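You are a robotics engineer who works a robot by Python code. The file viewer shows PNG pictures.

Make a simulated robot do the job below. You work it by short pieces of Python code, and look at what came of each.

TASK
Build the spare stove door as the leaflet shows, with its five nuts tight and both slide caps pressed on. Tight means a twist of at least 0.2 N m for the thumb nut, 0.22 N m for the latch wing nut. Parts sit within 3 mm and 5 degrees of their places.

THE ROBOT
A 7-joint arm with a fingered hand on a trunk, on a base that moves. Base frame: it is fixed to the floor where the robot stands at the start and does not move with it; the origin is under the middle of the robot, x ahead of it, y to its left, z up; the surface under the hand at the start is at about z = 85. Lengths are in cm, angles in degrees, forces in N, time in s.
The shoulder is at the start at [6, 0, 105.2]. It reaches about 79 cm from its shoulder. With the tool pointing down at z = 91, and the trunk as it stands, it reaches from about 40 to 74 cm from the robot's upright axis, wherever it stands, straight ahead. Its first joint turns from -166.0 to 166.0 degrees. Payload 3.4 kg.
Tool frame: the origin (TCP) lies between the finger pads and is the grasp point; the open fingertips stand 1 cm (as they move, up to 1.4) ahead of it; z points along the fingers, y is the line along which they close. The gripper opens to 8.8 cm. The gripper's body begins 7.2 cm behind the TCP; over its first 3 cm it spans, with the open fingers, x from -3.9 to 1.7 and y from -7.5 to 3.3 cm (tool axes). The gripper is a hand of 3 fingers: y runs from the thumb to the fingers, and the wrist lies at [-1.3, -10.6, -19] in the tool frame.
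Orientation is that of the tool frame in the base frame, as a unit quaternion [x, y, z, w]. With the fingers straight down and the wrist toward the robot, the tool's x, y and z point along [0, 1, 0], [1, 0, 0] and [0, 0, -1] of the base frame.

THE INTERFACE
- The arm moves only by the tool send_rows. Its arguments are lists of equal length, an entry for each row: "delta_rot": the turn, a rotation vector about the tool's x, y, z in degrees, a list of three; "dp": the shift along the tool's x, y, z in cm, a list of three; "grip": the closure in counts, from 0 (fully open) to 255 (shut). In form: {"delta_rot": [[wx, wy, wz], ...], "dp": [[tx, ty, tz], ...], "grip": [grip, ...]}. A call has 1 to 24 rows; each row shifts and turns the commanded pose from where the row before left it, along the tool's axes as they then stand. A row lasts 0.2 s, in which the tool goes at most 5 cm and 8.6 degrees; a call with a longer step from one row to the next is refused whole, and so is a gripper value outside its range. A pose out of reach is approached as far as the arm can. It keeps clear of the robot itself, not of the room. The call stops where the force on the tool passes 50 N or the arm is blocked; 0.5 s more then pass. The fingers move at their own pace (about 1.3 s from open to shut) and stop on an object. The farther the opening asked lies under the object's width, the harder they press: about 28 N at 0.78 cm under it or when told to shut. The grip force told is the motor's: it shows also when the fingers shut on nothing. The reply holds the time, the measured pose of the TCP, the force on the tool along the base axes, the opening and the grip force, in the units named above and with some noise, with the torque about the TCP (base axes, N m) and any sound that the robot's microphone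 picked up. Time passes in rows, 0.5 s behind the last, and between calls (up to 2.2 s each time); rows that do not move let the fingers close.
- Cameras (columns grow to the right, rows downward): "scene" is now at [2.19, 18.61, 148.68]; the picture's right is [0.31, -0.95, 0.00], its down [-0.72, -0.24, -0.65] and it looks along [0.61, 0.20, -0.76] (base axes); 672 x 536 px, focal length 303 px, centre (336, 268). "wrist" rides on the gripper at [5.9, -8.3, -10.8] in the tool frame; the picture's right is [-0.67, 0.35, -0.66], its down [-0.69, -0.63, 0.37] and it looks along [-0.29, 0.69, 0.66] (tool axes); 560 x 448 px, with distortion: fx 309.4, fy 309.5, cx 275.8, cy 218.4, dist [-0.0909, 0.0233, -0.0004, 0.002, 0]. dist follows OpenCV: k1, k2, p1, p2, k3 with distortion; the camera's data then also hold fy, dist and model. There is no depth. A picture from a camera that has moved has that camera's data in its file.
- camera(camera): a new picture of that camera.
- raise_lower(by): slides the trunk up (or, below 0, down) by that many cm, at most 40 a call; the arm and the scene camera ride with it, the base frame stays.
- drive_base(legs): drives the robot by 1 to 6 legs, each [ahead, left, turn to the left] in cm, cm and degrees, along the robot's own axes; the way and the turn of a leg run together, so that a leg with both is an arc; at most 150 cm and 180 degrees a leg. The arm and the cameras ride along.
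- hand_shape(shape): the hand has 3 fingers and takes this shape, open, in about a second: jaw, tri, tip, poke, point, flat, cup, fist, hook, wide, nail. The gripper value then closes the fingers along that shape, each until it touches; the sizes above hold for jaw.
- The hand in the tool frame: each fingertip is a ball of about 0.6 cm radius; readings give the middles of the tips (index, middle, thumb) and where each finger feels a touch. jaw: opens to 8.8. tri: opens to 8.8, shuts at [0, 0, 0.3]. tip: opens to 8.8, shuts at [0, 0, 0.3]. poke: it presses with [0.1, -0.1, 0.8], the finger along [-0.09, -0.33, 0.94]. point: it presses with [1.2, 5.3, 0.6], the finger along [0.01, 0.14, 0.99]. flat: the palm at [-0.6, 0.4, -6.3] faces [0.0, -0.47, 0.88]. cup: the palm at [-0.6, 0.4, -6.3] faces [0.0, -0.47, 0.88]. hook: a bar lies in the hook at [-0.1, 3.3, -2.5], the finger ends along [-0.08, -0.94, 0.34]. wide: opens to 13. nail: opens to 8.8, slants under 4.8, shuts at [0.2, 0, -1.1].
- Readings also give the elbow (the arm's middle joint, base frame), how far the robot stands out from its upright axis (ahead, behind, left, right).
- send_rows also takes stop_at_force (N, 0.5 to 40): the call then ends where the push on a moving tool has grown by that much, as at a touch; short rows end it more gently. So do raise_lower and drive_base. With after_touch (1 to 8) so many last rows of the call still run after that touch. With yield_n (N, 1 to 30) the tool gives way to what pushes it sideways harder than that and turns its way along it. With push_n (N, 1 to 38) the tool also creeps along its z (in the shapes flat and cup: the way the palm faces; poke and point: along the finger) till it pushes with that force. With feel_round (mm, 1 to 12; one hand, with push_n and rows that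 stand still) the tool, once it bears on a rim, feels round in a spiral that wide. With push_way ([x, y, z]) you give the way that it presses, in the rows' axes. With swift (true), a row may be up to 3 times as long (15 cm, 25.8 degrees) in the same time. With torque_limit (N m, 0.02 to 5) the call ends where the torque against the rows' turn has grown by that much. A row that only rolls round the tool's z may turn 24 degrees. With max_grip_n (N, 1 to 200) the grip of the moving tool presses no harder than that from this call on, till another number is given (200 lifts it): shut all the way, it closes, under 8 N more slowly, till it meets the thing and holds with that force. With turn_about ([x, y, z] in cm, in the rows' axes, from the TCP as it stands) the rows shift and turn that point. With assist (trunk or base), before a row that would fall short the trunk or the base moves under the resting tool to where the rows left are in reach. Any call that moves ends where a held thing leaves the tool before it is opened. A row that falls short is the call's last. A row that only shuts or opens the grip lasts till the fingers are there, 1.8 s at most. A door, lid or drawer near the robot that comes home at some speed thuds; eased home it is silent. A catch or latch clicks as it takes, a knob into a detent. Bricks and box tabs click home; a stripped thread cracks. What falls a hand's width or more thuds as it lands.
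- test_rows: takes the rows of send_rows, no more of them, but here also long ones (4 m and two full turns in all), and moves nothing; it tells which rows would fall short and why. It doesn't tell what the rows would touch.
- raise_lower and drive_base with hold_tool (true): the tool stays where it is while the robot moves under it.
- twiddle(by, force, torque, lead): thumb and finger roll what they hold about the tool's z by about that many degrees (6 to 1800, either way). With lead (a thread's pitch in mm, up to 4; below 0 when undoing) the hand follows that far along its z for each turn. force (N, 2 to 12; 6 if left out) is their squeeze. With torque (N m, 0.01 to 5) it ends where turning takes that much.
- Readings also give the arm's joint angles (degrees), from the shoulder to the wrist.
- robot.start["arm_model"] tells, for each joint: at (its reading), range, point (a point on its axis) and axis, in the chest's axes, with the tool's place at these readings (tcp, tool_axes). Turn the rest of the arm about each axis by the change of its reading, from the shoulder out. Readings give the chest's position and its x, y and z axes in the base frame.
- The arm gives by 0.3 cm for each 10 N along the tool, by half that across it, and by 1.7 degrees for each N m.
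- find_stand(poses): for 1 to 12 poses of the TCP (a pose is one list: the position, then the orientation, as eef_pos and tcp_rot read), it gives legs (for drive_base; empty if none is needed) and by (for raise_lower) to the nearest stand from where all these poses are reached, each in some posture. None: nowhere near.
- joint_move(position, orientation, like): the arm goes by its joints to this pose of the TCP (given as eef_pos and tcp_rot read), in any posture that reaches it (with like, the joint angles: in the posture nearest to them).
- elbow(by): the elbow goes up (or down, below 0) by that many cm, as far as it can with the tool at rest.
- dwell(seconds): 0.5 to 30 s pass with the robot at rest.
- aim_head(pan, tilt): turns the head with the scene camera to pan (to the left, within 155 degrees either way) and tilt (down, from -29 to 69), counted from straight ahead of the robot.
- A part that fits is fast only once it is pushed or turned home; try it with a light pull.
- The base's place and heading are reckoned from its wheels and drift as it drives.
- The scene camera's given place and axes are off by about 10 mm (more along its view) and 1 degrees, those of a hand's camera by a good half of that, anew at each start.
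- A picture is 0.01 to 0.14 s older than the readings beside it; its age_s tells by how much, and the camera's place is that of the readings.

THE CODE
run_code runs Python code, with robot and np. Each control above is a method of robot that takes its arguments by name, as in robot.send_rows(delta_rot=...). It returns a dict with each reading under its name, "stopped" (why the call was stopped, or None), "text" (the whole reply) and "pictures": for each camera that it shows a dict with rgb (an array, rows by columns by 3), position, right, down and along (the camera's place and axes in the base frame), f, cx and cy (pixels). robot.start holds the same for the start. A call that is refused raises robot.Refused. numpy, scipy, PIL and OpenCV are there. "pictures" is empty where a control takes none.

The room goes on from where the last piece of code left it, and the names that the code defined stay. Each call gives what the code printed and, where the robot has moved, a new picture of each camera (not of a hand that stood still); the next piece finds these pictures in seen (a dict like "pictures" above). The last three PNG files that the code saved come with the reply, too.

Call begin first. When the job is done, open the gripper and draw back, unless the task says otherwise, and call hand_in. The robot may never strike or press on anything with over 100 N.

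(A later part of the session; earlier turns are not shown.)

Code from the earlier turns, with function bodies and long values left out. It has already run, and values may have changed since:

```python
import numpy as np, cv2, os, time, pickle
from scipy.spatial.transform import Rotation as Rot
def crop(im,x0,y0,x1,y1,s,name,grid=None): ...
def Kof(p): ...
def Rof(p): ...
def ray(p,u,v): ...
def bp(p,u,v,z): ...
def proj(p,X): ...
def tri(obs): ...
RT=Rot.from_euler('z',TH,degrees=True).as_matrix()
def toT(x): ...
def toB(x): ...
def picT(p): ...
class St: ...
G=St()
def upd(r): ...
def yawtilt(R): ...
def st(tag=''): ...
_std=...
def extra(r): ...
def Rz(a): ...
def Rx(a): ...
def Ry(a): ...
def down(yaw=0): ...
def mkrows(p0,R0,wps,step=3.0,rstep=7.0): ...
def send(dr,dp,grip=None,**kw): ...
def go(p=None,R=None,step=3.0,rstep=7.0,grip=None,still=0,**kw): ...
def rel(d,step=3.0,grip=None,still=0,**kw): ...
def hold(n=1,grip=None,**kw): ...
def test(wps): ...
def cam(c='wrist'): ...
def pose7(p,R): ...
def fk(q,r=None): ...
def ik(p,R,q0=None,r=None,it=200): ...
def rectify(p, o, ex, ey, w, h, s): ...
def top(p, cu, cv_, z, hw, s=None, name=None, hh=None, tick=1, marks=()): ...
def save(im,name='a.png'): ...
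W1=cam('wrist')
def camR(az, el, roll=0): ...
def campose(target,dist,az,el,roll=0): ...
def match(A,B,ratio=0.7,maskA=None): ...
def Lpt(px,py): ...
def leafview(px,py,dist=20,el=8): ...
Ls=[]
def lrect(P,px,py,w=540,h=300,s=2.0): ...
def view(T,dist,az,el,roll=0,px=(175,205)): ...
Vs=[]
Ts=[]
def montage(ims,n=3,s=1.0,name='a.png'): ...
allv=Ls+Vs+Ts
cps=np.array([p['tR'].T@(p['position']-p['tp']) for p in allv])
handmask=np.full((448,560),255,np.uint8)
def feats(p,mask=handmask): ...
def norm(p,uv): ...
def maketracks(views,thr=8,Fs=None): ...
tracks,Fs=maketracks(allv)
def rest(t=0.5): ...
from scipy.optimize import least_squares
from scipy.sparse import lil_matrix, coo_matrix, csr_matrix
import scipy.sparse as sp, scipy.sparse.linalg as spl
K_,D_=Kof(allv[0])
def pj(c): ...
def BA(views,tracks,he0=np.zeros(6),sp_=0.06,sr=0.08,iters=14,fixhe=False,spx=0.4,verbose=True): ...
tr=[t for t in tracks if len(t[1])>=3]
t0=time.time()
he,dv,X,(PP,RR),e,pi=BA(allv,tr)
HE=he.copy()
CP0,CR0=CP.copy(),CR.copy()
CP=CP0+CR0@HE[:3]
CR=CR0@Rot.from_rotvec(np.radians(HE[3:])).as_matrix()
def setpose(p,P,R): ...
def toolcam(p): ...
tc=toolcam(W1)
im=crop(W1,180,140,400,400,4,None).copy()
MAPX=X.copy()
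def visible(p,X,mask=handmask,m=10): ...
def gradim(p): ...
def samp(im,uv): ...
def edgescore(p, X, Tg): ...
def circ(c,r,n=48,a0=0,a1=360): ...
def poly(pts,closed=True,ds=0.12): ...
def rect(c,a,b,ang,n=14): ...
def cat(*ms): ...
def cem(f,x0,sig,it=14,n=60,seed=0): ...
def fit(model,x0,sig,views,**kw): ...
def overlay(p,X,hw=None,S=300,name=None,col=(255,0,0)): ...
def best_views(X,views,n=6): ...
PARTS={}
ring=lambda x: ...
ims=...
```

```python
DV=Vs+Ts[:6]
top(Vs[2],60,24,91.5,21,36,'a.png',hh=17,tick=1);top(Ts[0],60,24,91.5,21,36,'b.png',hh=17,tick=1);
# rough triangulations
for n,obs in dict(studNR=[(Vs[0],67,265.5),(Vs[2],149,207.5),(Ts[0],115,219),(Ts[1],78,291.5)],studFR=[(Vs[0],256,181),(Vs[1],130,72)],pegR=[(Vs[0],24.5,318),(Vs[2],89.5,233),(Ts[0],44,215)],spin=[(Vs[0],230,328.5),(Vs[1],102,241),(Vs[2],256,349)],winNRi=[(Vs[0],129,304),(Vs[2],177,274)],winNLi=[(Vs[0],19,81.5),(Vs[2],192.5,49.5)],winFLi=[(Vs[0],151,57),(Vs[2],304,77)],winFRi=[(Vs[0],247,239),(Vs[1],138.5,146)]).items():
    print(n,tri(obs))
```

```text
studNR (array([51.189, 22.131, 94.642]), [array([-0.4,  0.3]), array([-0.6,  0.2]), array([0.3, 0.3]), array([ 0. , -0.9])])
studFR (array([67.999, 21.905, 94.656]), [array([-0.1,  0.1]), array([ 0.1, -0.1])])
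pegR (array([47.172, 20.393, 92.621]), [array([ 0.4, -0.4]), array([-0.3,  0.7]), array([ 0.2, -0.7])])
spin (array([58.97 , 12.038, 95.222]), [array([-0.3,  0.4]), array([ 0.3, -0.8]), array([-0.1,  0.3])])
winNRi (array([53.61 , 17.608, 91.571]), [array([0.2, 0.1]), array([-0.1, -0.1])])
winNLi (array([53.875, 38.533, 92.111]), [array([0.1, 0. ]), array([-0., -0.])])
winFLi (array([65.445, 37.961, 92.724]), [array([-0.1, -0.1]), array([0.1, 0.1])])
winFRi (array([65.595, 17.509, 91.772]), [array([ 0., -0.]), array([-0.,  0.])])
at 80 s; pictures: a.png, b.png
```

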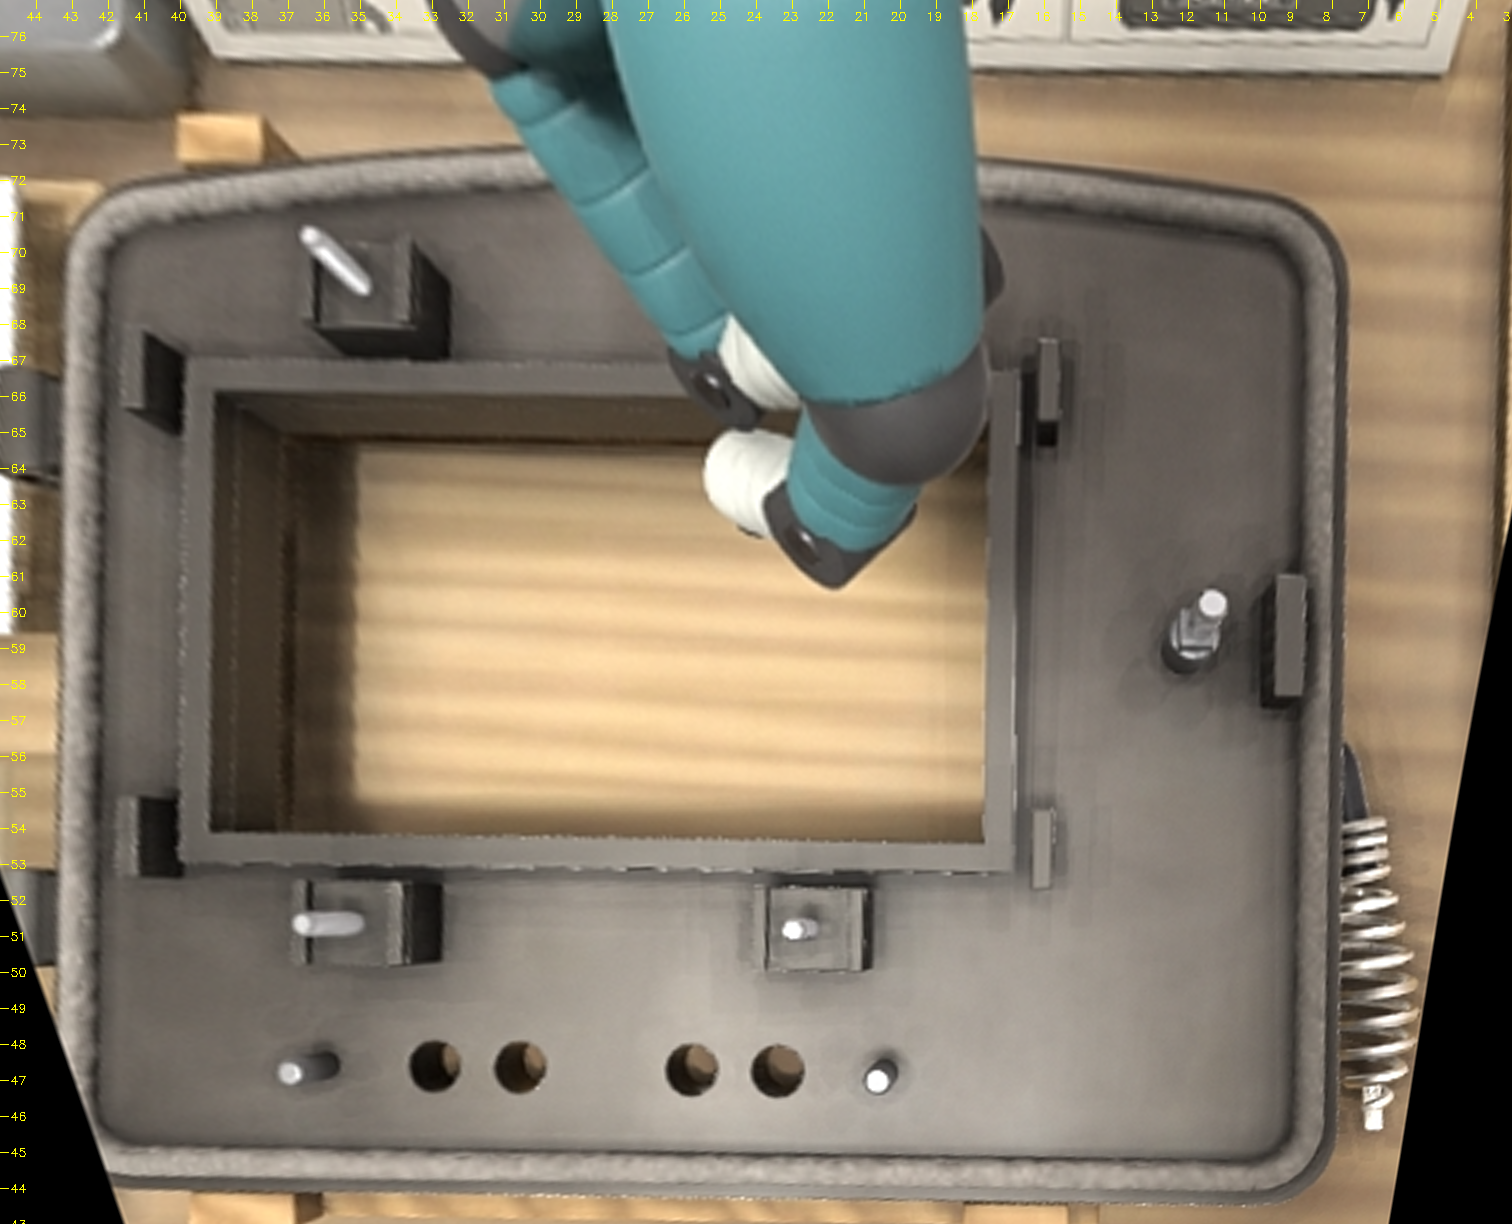

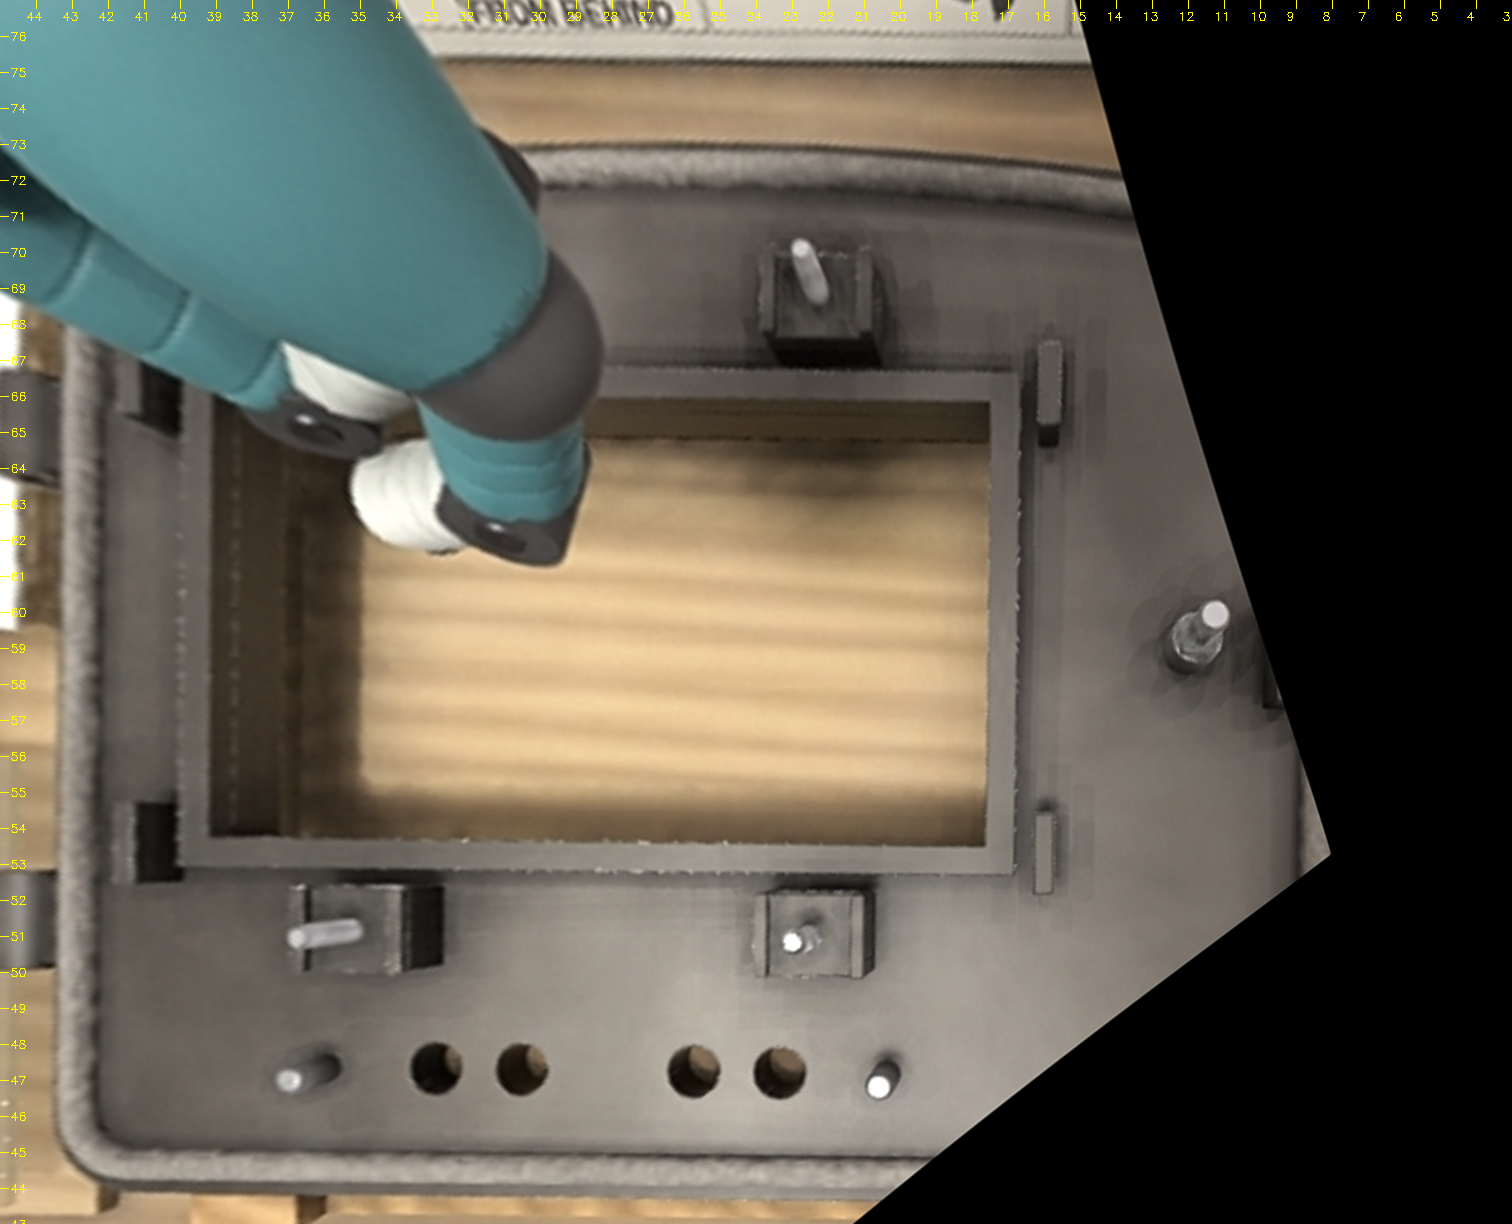

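```python
def vismask(p,X,mask=handmask):
    c=(X-p['position'])@Rof(p); uv=proj(p,X).reshape(-1,2)
    ok=(c[:,2]>3)&(c[:,0]**2+c[:,1]**2<1.8*c[:,2]**2)&(uv[:,0]>3)&(uv[:,0]<556)&(uv[:,1]>3)&(uv[:,1]<444)
    if mask is not None: ok[ok]=mask[uv[ok,1].astype(int),uv[ok,0].astype(int)]>0
    return ok
def fitv(model,x0,sig,views,mask=handmask,**kw):
    X0=model(np.array(x0,float))[0]; oks=[vismask(p,X0,p.get('mask',mask)) for p in views]; N=sum(o.sum() for o in oks)
    def f(x):
        X,T=model(x); return sum(edgescore(p,X[o],T[o]).sum() for p,o in zip(views,oks) if o.sum()>1)/N
    return cem(f,x0,sig,**kw)
win=lambda x: cat(rect(x[:3],x[4],x[5],x[3],30),rect(x[:3],x[6],x[7],x[3],30))
x,s=fitv(win,[59.7,28.2,91.7,-0.8,12,21,13.6,22.6],[.1,.15,.2,.3,.1,.15,.1,.15],DV);print('win',x,s);WIN=x
DC=x[:2].copy();DA=x[3]
def door(a,b,z): return np.r_[DC+Rz(DA)[:2,:2]@[a,b],z]
def indoor(X): return np.r_[Rz(DA)[:2,:2].T@(np.array(X)[:2]-DC),X[2]]
holes=lambda x: cat(*[circ(door(x[0],x[1]+b,x[2]),x[5],20) for b in(-x[3],-x[4],x[4],x[3])])
x,s=fitv(holes,[-12.4,0,91,4.9,2.45,0.7],[.1,.1,.2,.05,.05,.03],DV);print('holes',x,s)
ims=[]
for n,X0,r in [('sNR',[51.19,22.13,94.64],.22),('sFR',[68,21.9,94.65],.22),('sNL',door(-8.4,6,94.65),.22),('sFL',door(8.4,6,94.65),.22),('pR',[47.17,20.39,92.62],.28),('pL',door(-12.4,7.8,92.62),.28),('spin',[58.97,12.04,95.22],.33)]:
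    vs=best_views(X0,DV); m=lambda x:circ(x[:3],x[3],24)
    x,s=fit(m,[*X0,r],[.12,.12,.08,.02],vs);print(n,x,indoor(x),round(s,2),len(vs));PARTS[n]=x
    ims+=[overlay(p,m(x)[0],S=200,hw=25) for p in (vs*6)[:6]]
montage(ims,6)
```

```text
win [59.664 28.05  92.149 -0.738 12.029 21.034 13.623 22.628] 5.014274530462138
holes [-12.38   -0.075  91.511   4.771   2.382   0.723] 7.794052763537533
sNR [51.167 22.145 94.736  0.204] [-8.419 -6.014 94.736] 8.83 5
sFR [67.99  21.923 94.683  0.197] [ 8.405 -6.019 94.683] 7.57 6
sNL [51.341 33.713 95.227  0.196] [-8.394  5.555 95.227] 7.37 2
sFL [68.174 33.97  94.655  0.189] [ 8.434  6.029 94.655] 6.67 4
pR [47.138 20.404 92.631  0.269] [-12.426  -7.807  92.631] 9.5 4
pL [47.465 35.512 93.268  0.259] [-12.294   7.304  93.268] 7.77 2
spin [58.953 12.027 95.322  0.302] [ -0.504 -16.03   95.322] 8.87 6
at 80 s; pictures: a.png
```

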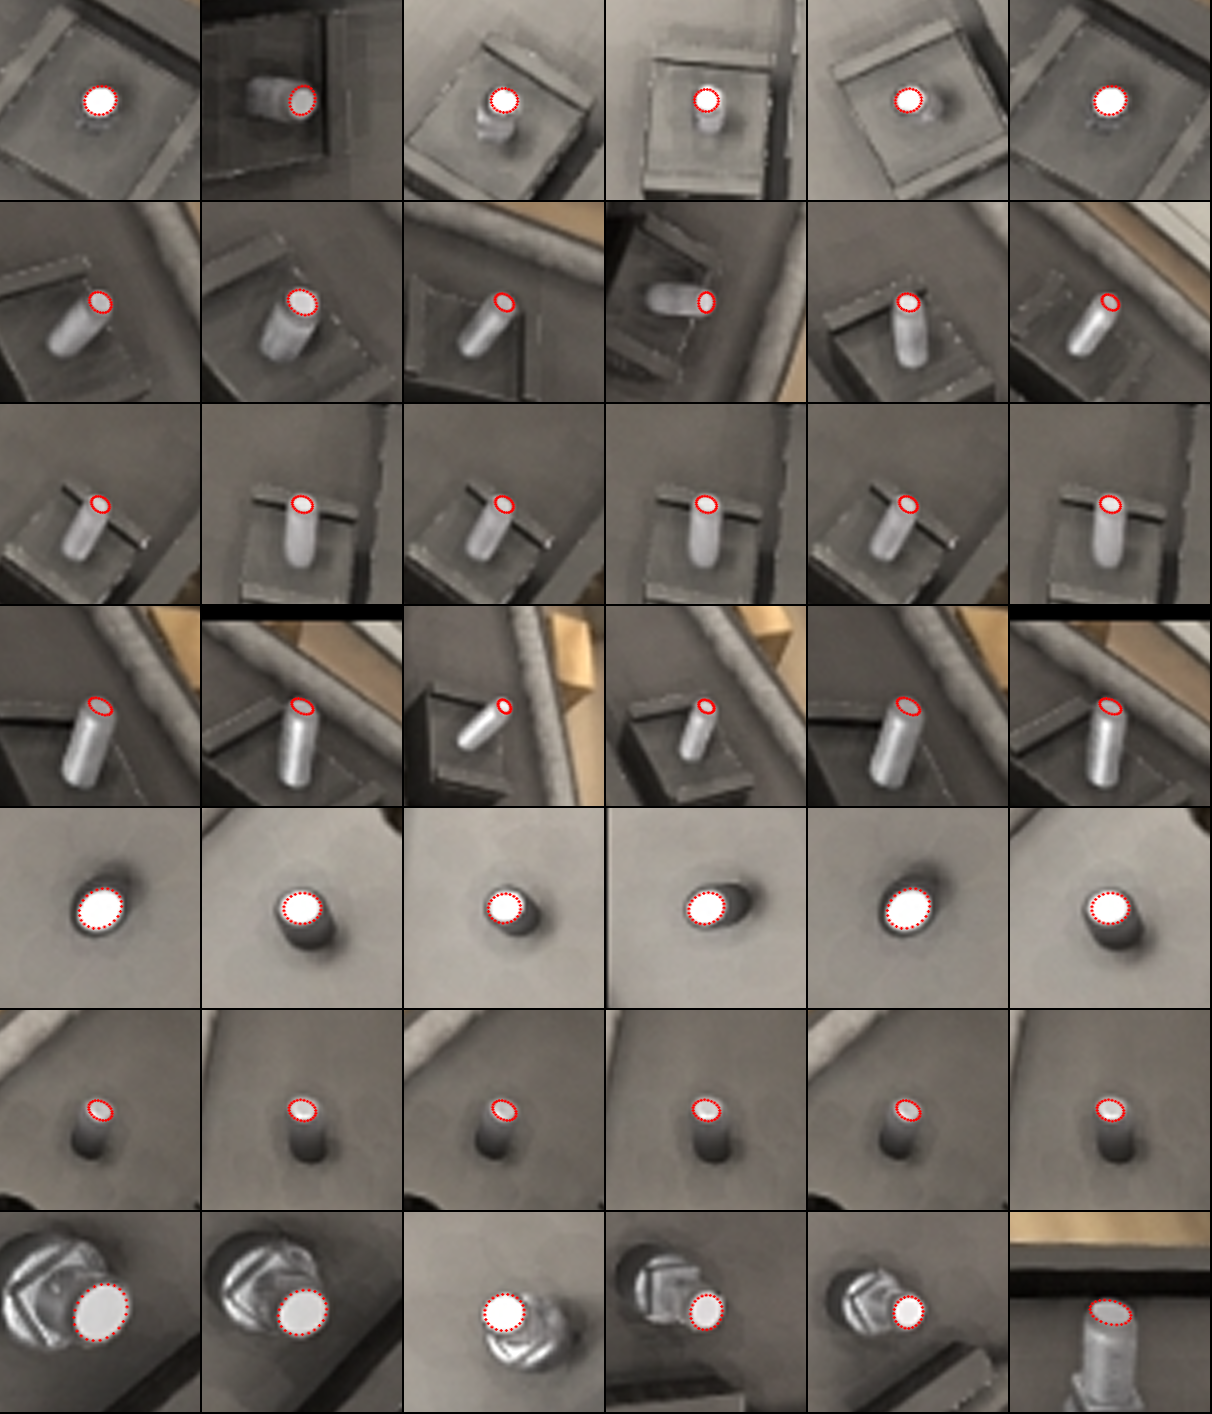

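```python
lib4=r'''
G.RT=RT.copy(); G.t0=np.zeros(3)      # map = RT^T * base + t0
def toT(x): return RT.T@np.array(x,float)
def ptT(x): return RT.T@np.array(x,float)+G.t0
def ptB(x): return RT@(np.array(x,float)-G.t0)
def upd(r):
    G.r=r; G.p=ptT(r['eef_pos']); G.R=RT.T@Rot.from_quat(r['tcp_rot']).as_matrix()
    G.f=toT(r['ft_force']); G.tq=toT(r['torque']); G.q=np.array(r['joint angles']); G.gap=r['finger_gap']
    G.fm=toT(r['mean force']) if 'mean force' in r else G.f
    G.tips=np.array(r['fingertips']); G.log.append((r['clock'],G.p.copy(),G.f.copy(),r['stopped']))
    return r
def extra(r):
    return ' | '.join(l for l in r['text'].split('\n') if l and not l.startswith(_std+('joints allow',)))
def pose7(p,R): return list(ptB(p))+list(Rot.from_matrix(RT@R).as_quat())
_fk0=globals().get('_fk0',fk)
def fk(q,r=None):
    p,R,pts,ax=_fk0(q,r); return p+G.t0,R,pts+G.t0,ax
HER=Rot.from_rotvec(np.radians(HE[3:])).as_matrix()
def cam(c='wrist'):
    p=dict(robot.camera(camera=c)['pictures'][c])
    for k in('right','down','along'): p[k]=toT(p[k])
    p['position']=ptT(p['position'])
    p.update(tp=G.p.copy(),tR=G.R.copy(),cam=c,q=G.q.copy(),base=G.r['robot x, y, heading'],tips=G.tips.copy(),id=len(G.pics),gap=G.gap)
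    if c=='wrist':
        R0=Rof(p);P0=p['position']; R=R0@HER
        R=Rot.from_matrix([R,G.R@CR]).mean([0.7,0.3]).as_matrix()
        P=0.5*(P0+R0@HE[:3])+0.5*(G.p+G.R@CP)
        p['position']=P;p['right'],p['down'],p['along']=R.T
        p['tR']=R@CR.T;p['tp']=P-p['tR']@CP
    G.pics.append(p); return p
def baseT():
    b=G.r['robot x, y, heading']; return np.r_[ptT([b[0],b[1],0])[:2],b[2]-np.degrees(np.arctan2(RT[1,0],RT[0,0]))]
def mapmatch(p,mask=None,rad=40):
    uv,d=feats(p,p.get('mask',handmask) if mask is None else mask)
    m=cv2.BFMatcher().knnMatch(d,MAPD,k=8); I=[];J=[]
    for ms in m:
        a=ms[0]; b=next((x for x in ms[1:] if MAPI[x.trainIdx]!=MAPI[a.trainIdx]),None)
        if b is None or a.distance<0.8*b.distance: I.append(a.queryIdx);J.append(MAPI[a.trainIdx])
    uv=uv[I];X=MAPX[J]
    if len(X)<2: return np.zeros((0,3)),np.zeros((0,2))
    ok=(np.linalg.norm(proj(p,X)-uv,axis=1)<rad)&((X-p['position'])@p['along']>5)
    return X[ok],uv[ok]
def register(views,apply=True,rad=60):
    # planar rigid correction (about the door) of the odometry frame, from map matches
    global RT
    M=[mapmatch(p,rad=rad) for p in views]; c0=np.array([60,28,0.])
    def res(x):
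        Rc=Rz(x[2]); out=[]
        for p,(X,uv) in zip(views,M):
            if len(X)<2: continue
            Xo=(X-c0-[x[0],x[1],x[3]])@Rc+c0; out.append((proj(p,Xo)-uv).ravel())
        return np.concatenate(out+[[x[3]/0.02]])
    x=np.zeros(4)
    for sc in(15,5,2,1): x=least_squares(res,x,loss='cauchy',f_scale=sc).x
    e=np.abs(res(x)); print('register',x,'n',[len(m[0]) for m in M],'median px %.2f'%np.median(e))
    if apply: applyreg(x[:3],views)
    return x
def applyreg(x,views=()):
    global RT
    c0=np.array([60,28,0.]);Rc=Rz(x[2]); f=lambda P:Rc@(P-c0)+c0+[x[0],x[1],0]
    G.t0=f(G.t0); RT=RT@Rc.T; upd(G.r)
    for p in views:
        for k in('right','down','along'):p[k]=Rc@p[k]
        p['position']=f(p['position']);p['tp']=f(p['tp']);p['tR']=Rc@p['tR']
def localize(p,sp_=0.05,sr=0.07,rad=8,verbose=False):
    X,uv=mapmatch(p,rad=rad)
    if len(X)<6: 
        if verbose: print('localize: few matches',len(X))
        return np.zeros(6)
    P0=p['position'].copy();R0=Rof(p)
    def res(x,w):
        R=Rot.from_rotvec(np.radians(x[3:])).as_matrix()@R0
        return ((pj((X-P0-x[:3])@R)-uv)*w[:,None]).ravel()
    x=np.zeros(6);w=np.ones(len(X))
    for sc in(3,1.5,0.8,0.6):
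        e=np.linalg.norm(res(x,np.ones(len(X))).reshape(-1,2),axis=1);w=1/np.sqrt(1+(e/sc)**2)/0.6/max(1,np.sqrt(len(X)/60))
        x=least_squares(lambda x:np.r_[res(x,w),x[:3]/sp_,x[3:]/sr],x).x
    R=Rot.from_rotvec(np.radians(x[3:])).as_matrix()@R0
    p['position']=P0+x[:3];p['right'],p['down'],p['along']=R.T;p['tR']=R@CR.T;p['tp']=p['position']-p['tR']@CP
    if verbose: print('localize n',len(X),x,'med %.2f'%np.median(e))
    return x
'''
open('lib4.py','w').write(lib4); exec(lib4)
good=np.array([np.median(e_) for e_ in np.split(BA(allv,tr,verbose=False)[4],np.cumsum([len(t[1]) for t in tr])[:-1])])<0.7
MAPD=np.array([Fs[i][1][a] for k,(X_,t) in enumerate(tr) if good[k] for i,_,a in t]);MAPI=np.array([k for k,(X_,t) in enumerate(tr) if good[k] for _ in t])
print(MAPD.shape); upd(G.r); print(baseT())
p=cam(); localize(p,verbose=True)
go([56,10,108],down(10)); st()
upd(robot.drive_base(legs=[[2,27,0]])); st(); print(baseT())
Gs=[]
for T,dist,az,el,roll in [([66,40,91],28,-15,48,0),([66,30,91],28,-45,48,0),([62,46,90],28,10,55,0)]:
    p,R=view(T,dist,az,el,roll); go(p,R); rest(); st(); Gs.append(cam())
register(Gs)
montage(Gs,3)
```

```text
(4758, 128)
[ 8.711 14.567 -0.6  ]
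localize n 131 [-0.011 -0.039 -0.004 -0.038  0.011 -0.003] med 0.40
 p [ 56.02  10.02 108.09] yaw 10.4 tilt 0.2 F [0.  0.5 0.8] T [ 0.01 -0.    0.01] gap 8.03 gf 0.1 stop: None 
 p [ 58.11  37.75 108.22] yaw 10.4 tilt 0.3 F [0.4 0.6 0.6] T [0.02 0.01 0.  ] gap 8.03 gf 0.1 stop: None 
[11.229 41.862 -0.2  ]
 p [ 61.58  33.87 103.26] yaw 7.6 tilt 7.0 F [ 1.4 -0.6 -0.3] T [-0.04  0.01  0.02] gap 8.03 gf 0.1 stop: None mean force: [-0.36, 0.33, -0.16]
 p [ 59.1   27.41 103.45] yaw -22.6 tilt 7.0 F [-0.2  0.1 -0.4] T [ 0.03  0.01 -0.01] gap 8.03 gf 0.1 stop: None mean force: [-0.27, 0.29, -0.14]
 p [ 61.72  38.67 102.69] yaw 33.3 tilt 14.1 F [-0.4 -0.  -0.2] T [0.04 0.02 0.01] gap 8.03 gf 0.0 stop: None mean force: [0.41, -0.04, -0.24]
register [ 0.034  0.047 -0.042 -0.007] n [141, 218, 66] median px 0.38
at 91 s; pictures: scene, wrist, a.png
```

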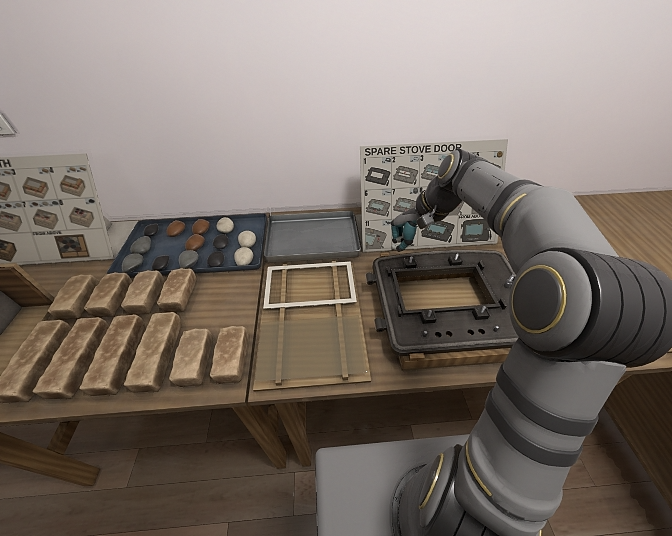

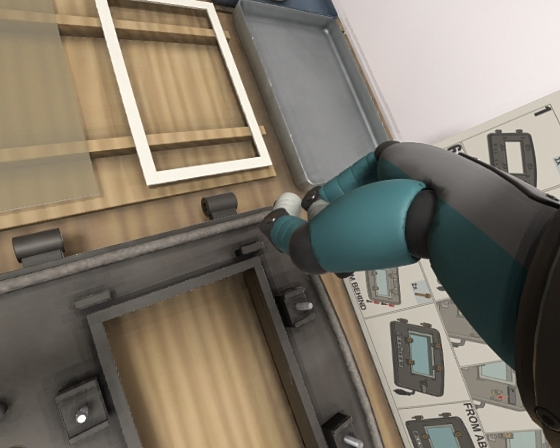

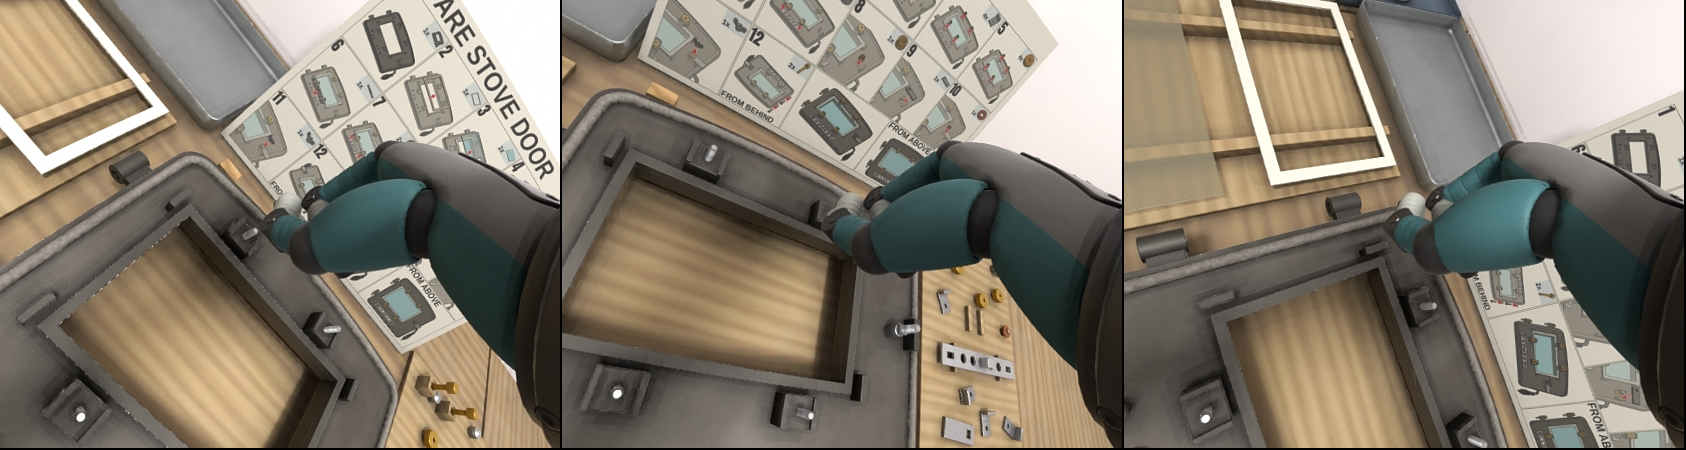

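```python
for T,dist,az,el,roll in [([68,60,88],30,10,52,0),([62,58,88],28,-30,50,0),([54,59,88],30,20,62,0),([50,58,88],28,-20,55,0),([50,58,88],30,50,45,0),([56,45,90],24,-40,45,0),([58,45,90],26,-5,38,0),([50,58,88],24,0,30,0)]:
    p,R=view(T,dist,az,el,roll); e=ik(p,R)
    if e[1]>0.1 or p[2]<95 or (p[1]<48 and p[2]<98): print('skip',T,p,e[1]); continue
    go(p,R); rest(); st(); Gs.append(cam())
    if G.r['stopped']: break
montage(Gs[3:],3)
```

```text
p [ 66.28  52.31 102.42] yaw 32.9 tilt 10.9 F [-0.4 -0.4  0.2] T [ 0.03  0.02 -0.01] gap 8.03 gf 0.1 stop: None mean force: [-0.05, 0.03, 0.1]
 p [ 56.59  53.16 100.46] yaw -7.1 tilt 8.8 F [-0.5  0.7  0.2] T [ 0.03 -0.02 -0.04] gap 8.03 gf 0.1 stop: None mean force: [-0.28, 0.25, 0.02]
 p [ 56.14  52.06 102.7 ] yaw 43.7 tilt 21.1 F [-0.2 -0.7  0.8] T [ 0.02 -0.02  0.05] gap 8.03 gf 0.0 stop: None mean force: [0.41, 0.13, -0.17]
 p [ 46.41  51.92 100.5 ] yaw 3.2 tilt 13.8 F [ 0.8  0.1 -0.8] T [-0.04 -0.02  0.01] gap 8.03 gf 0.1 stop: None mean force: [-0.26, -0.35, -0.67]
 p [ 52.76  49.89 101.97] yaw 72.5 tilt 3.7 F [-0.2  0.1 -0.3] T [-0.03 -0.01  0.03] gap 8.03 gf 0.0 stop: None mean force: [-0.3, 0.05, -0.19]
 p [50.76 41.3  98.77] yaw -17.2 tilt 3.7 F [-0.5  0.2  0.3] T [0.01 0.01 0.03] gap 8.03 gf 0.1 stop: None mean force: [0.54, -0.15, 0.16]
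 p [ 53.66  38.78 100.12] yaw 17.4 tilt 2.9 F [ 0.1 -0.8  0. ] T [ 0.03 -0.01  0.  ] gap 8.03 gf 0.1 stop: None mean force: [0.14, 0.1, 0.33]
skip [50, 58, 88] [46.184 51.801 96.119] 10.589701228610235
at 109 s; pictures: scene, wrist, a.png
```

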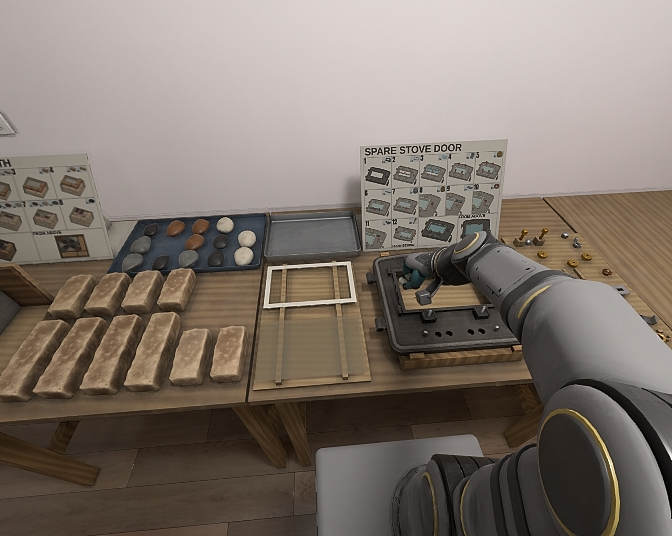

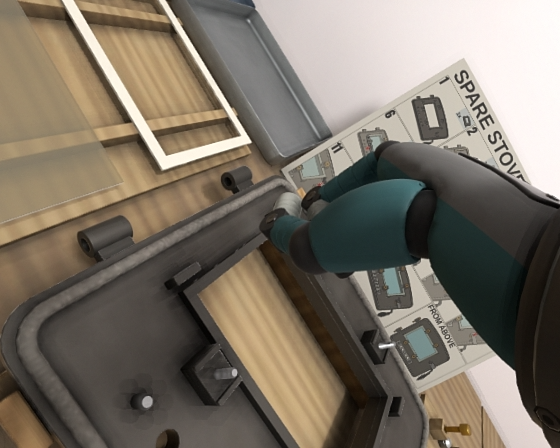

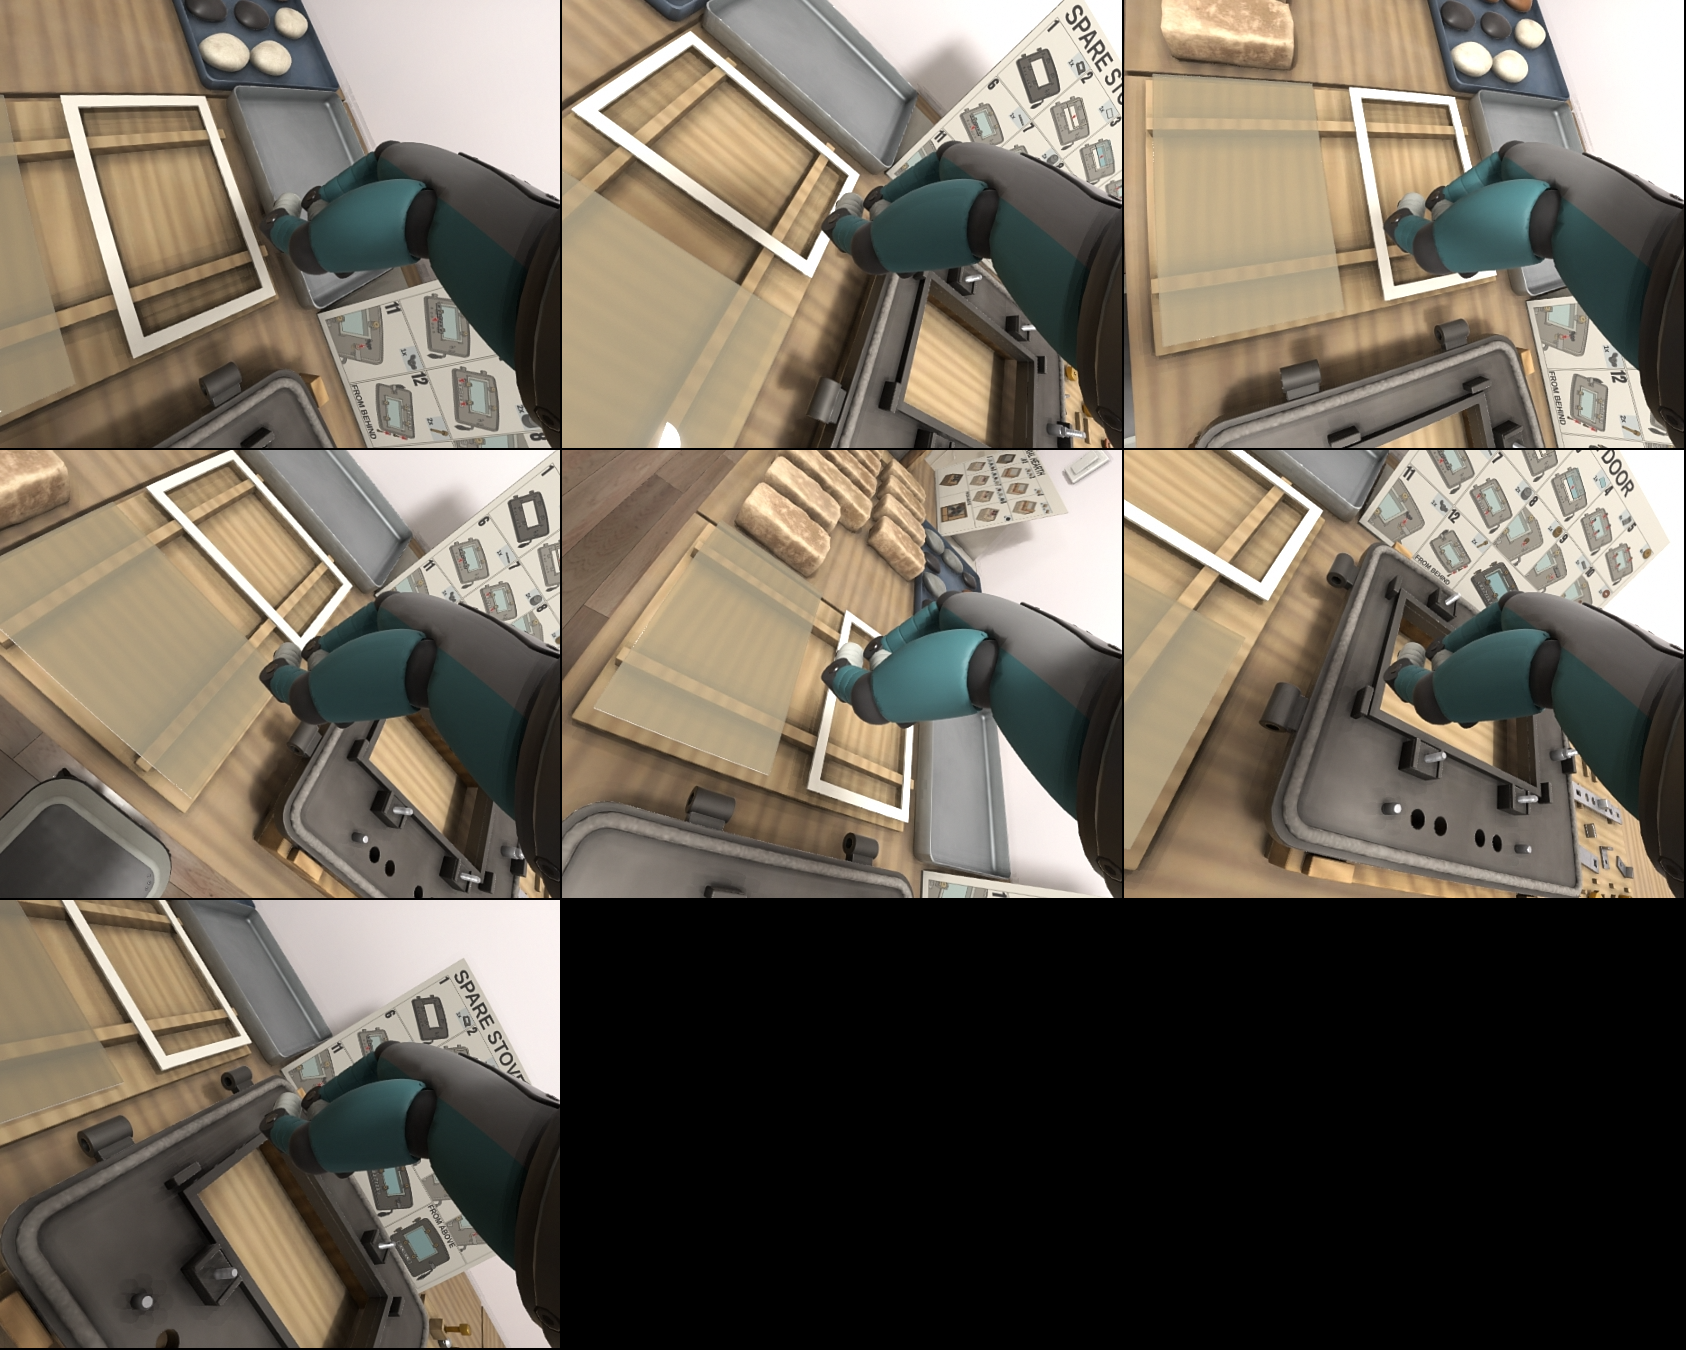

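```python
for v in Gs:
    v['R0']=Rof(v)@HER.T; v['pos0']=v['position']-v['R0']@HE[:3]
allv=Ls+Vs+Ts+Gs
tracks,Fs=maketracks(allv,thr=3); tr=[t for t in tracks if len(t[1])>=3]
he,dv,X,(PP,RR),e,pi=BA(allv,tr,he0=HE); print(len(tr),dv[-10:])
print('CP now',CP0+CR0@he[:3], CP)
```

```text
median px 0.20135038802394906 he [-0.322  0.722 -0.884  0.038  0.262 -0.164] +- [0.028 0.025 0.03  0.027 0.031 0.026] dv std [0.05  0.039 0.054 0.049 0.045 0.052]
1950 [[ 0.023  0.037  0.015  0.093  0.009 -0.016]
 [-0.011 -0.068  0.017  0.031 -0.053  0.014]
 [-0.057 -0.013  0.002 -0.038 -0.035  0.06 ]
 [ 0.137 -0.004 -0.033  0.002  0.03   0.071]
 [-0.003  0.002 -0.054 -0.029  0.011  0.046]
 [-0.012 -0.006 -0.122 -0.047 -0.002  0.023]
 [-0.044 -0.016  0.036  0.01   0.021  0.011]
 [-0.034 -0.037 -0.004 -0.073 -0.012  0.041]
 [-0.038  0.03   0.012  0.018 -0.007 -0.041]
 [ 0.004  0.007  0.048  0.024  0.005 -0.055]]
CP now [  5.808  -9.508 -10.852] [  5.845  -9.501 -10.846]
at 109 s; pictures: none, as the robot has not moved
```

```python
HE=he.copy();HER=Rot.from_rotvec(np.radians(HE[3:])).as_matrix();CP=CP0+CR0@HE[:3];CR=CR0@HER
for v,P,R in zip(allv,PP,RR): setpose(v,P,R)
MAPX=X.copy()
good=np.array([np.median(e_) for e_ in np.split(e,np.cumsum([len(t[1]) for t in tr])[:-1])])<0.7
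MAPD=np.array([Fs[i][1][a] for k,(X_,t) in enumerate(tr) if good[k] for i,_,a in t]);MAPI=np.array([k for k,(X_,t) in enumerate(tr) if good[k] for _ in t])
DV=Vs+Ts[:6]+Gs
x,s=fitv(win,WIN,[.05,.05,.1,.1,.05,.05,.05,.05],DV);print('win',x,s);WIN=x;DC=x[:2].copy();DA=x[3]
x,s=fitv(holes,[-12.4,0,91.4,4.8,2.4,0.7],[.05,.05,.1,.03,.03,.02],DV);print('holes',x,s)
for n,X0,r in [('sNR',door(-8.4,-6,94.7),.2),('sFR',door(8.4,-6,94.7),.2),('sNL',door(-8.4,6,94.7),.2),('sFL',door(8.4,6,94.7),.2),('pR',door(-12.4,-7.8,92.62),.27),('pL',door(-12.4,7.8,92.62),.27),('spin',door(-.5,-16,95.3),.3)]:
    vs=best_views(X0,DV,8); m=lambda x:circ(x[:3],x[3],24)
    x,s=fit(m,[*X0,r],[.05,.05,.05,.01],vs);print(n,x,indoor(x),round(s,2),len(vs));PARTS[n]=x
print(tri([(Gs[3],62,96),(Gs[4],574-562,108),(Gs[5],1350-1124,88),(Gs[6],148,488-450)]))
print(tri([(Gs[3],134,357),(Gs[4],810-562,277),(Gs[5],1387-1124,299),(Gs[6],302,650-450)]))
print(tri([(Gs[3],274,294),(Gs[4],858-562,176),(Gs[6],351,585-450)]))
top(Gs[5],59,59,88,15,36,'a.png',hh=20);top(Gs[6],59,59,88,15,36,'b.png',hh=20);
```

```text
win [59.668 28.031 92.193 -0.762 12.021 21.03  13.602 22.604] 5.119290487514664
holes [-12.406  -0.008  91.404   4.808   2.406   0.715] 7.736082348380011
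sNR [51.17  22.138 94.704  0.205] [-8.419 -6.006 94.704] 8.21 8
sFR [68.    21.915 94.677  0.199] [ 8.413 -6.005 94.677] 7.41 8
sNL [51.347 34.142 94.726  0.199] [-8.402  6.    94.726] 8.59 8
sFL [68.152 33.914 94.721  0.194] [ 8.405  5.995 94.721] 6.49 7
pR [47.164 20.389 92.73   0.271] [-12.401  -7.808  92.73 ] 9.11 5
pL [47.368 35.971 92.716  0.278] [-12.405   7.775  92.716] 8.35 5
spin [58.955 12.009 95.341  0.301] [ -0.5   -16.03   95.341] 8.61 7
(array([61.045, 72.106, 87.711]), [array([-0.1,  0.5]), array([0.1, 0.6]), array([0.3, 0.1]), array([-0.4, -0.9])])
(array([60.677, 48.93 , 87.753]), [array([ 0.1, -0.6]), array([ 0.6, -1.2]), array([-1.3,  0.2]), array([0.3, 0.4])])
(array([74.683, 48.769, 87.84 ]), [array([-0.6,  0.1]), array([ 0., -1.]), array([0.2, 0.6])])
at 109 s; pictures: a.png, b.png
```

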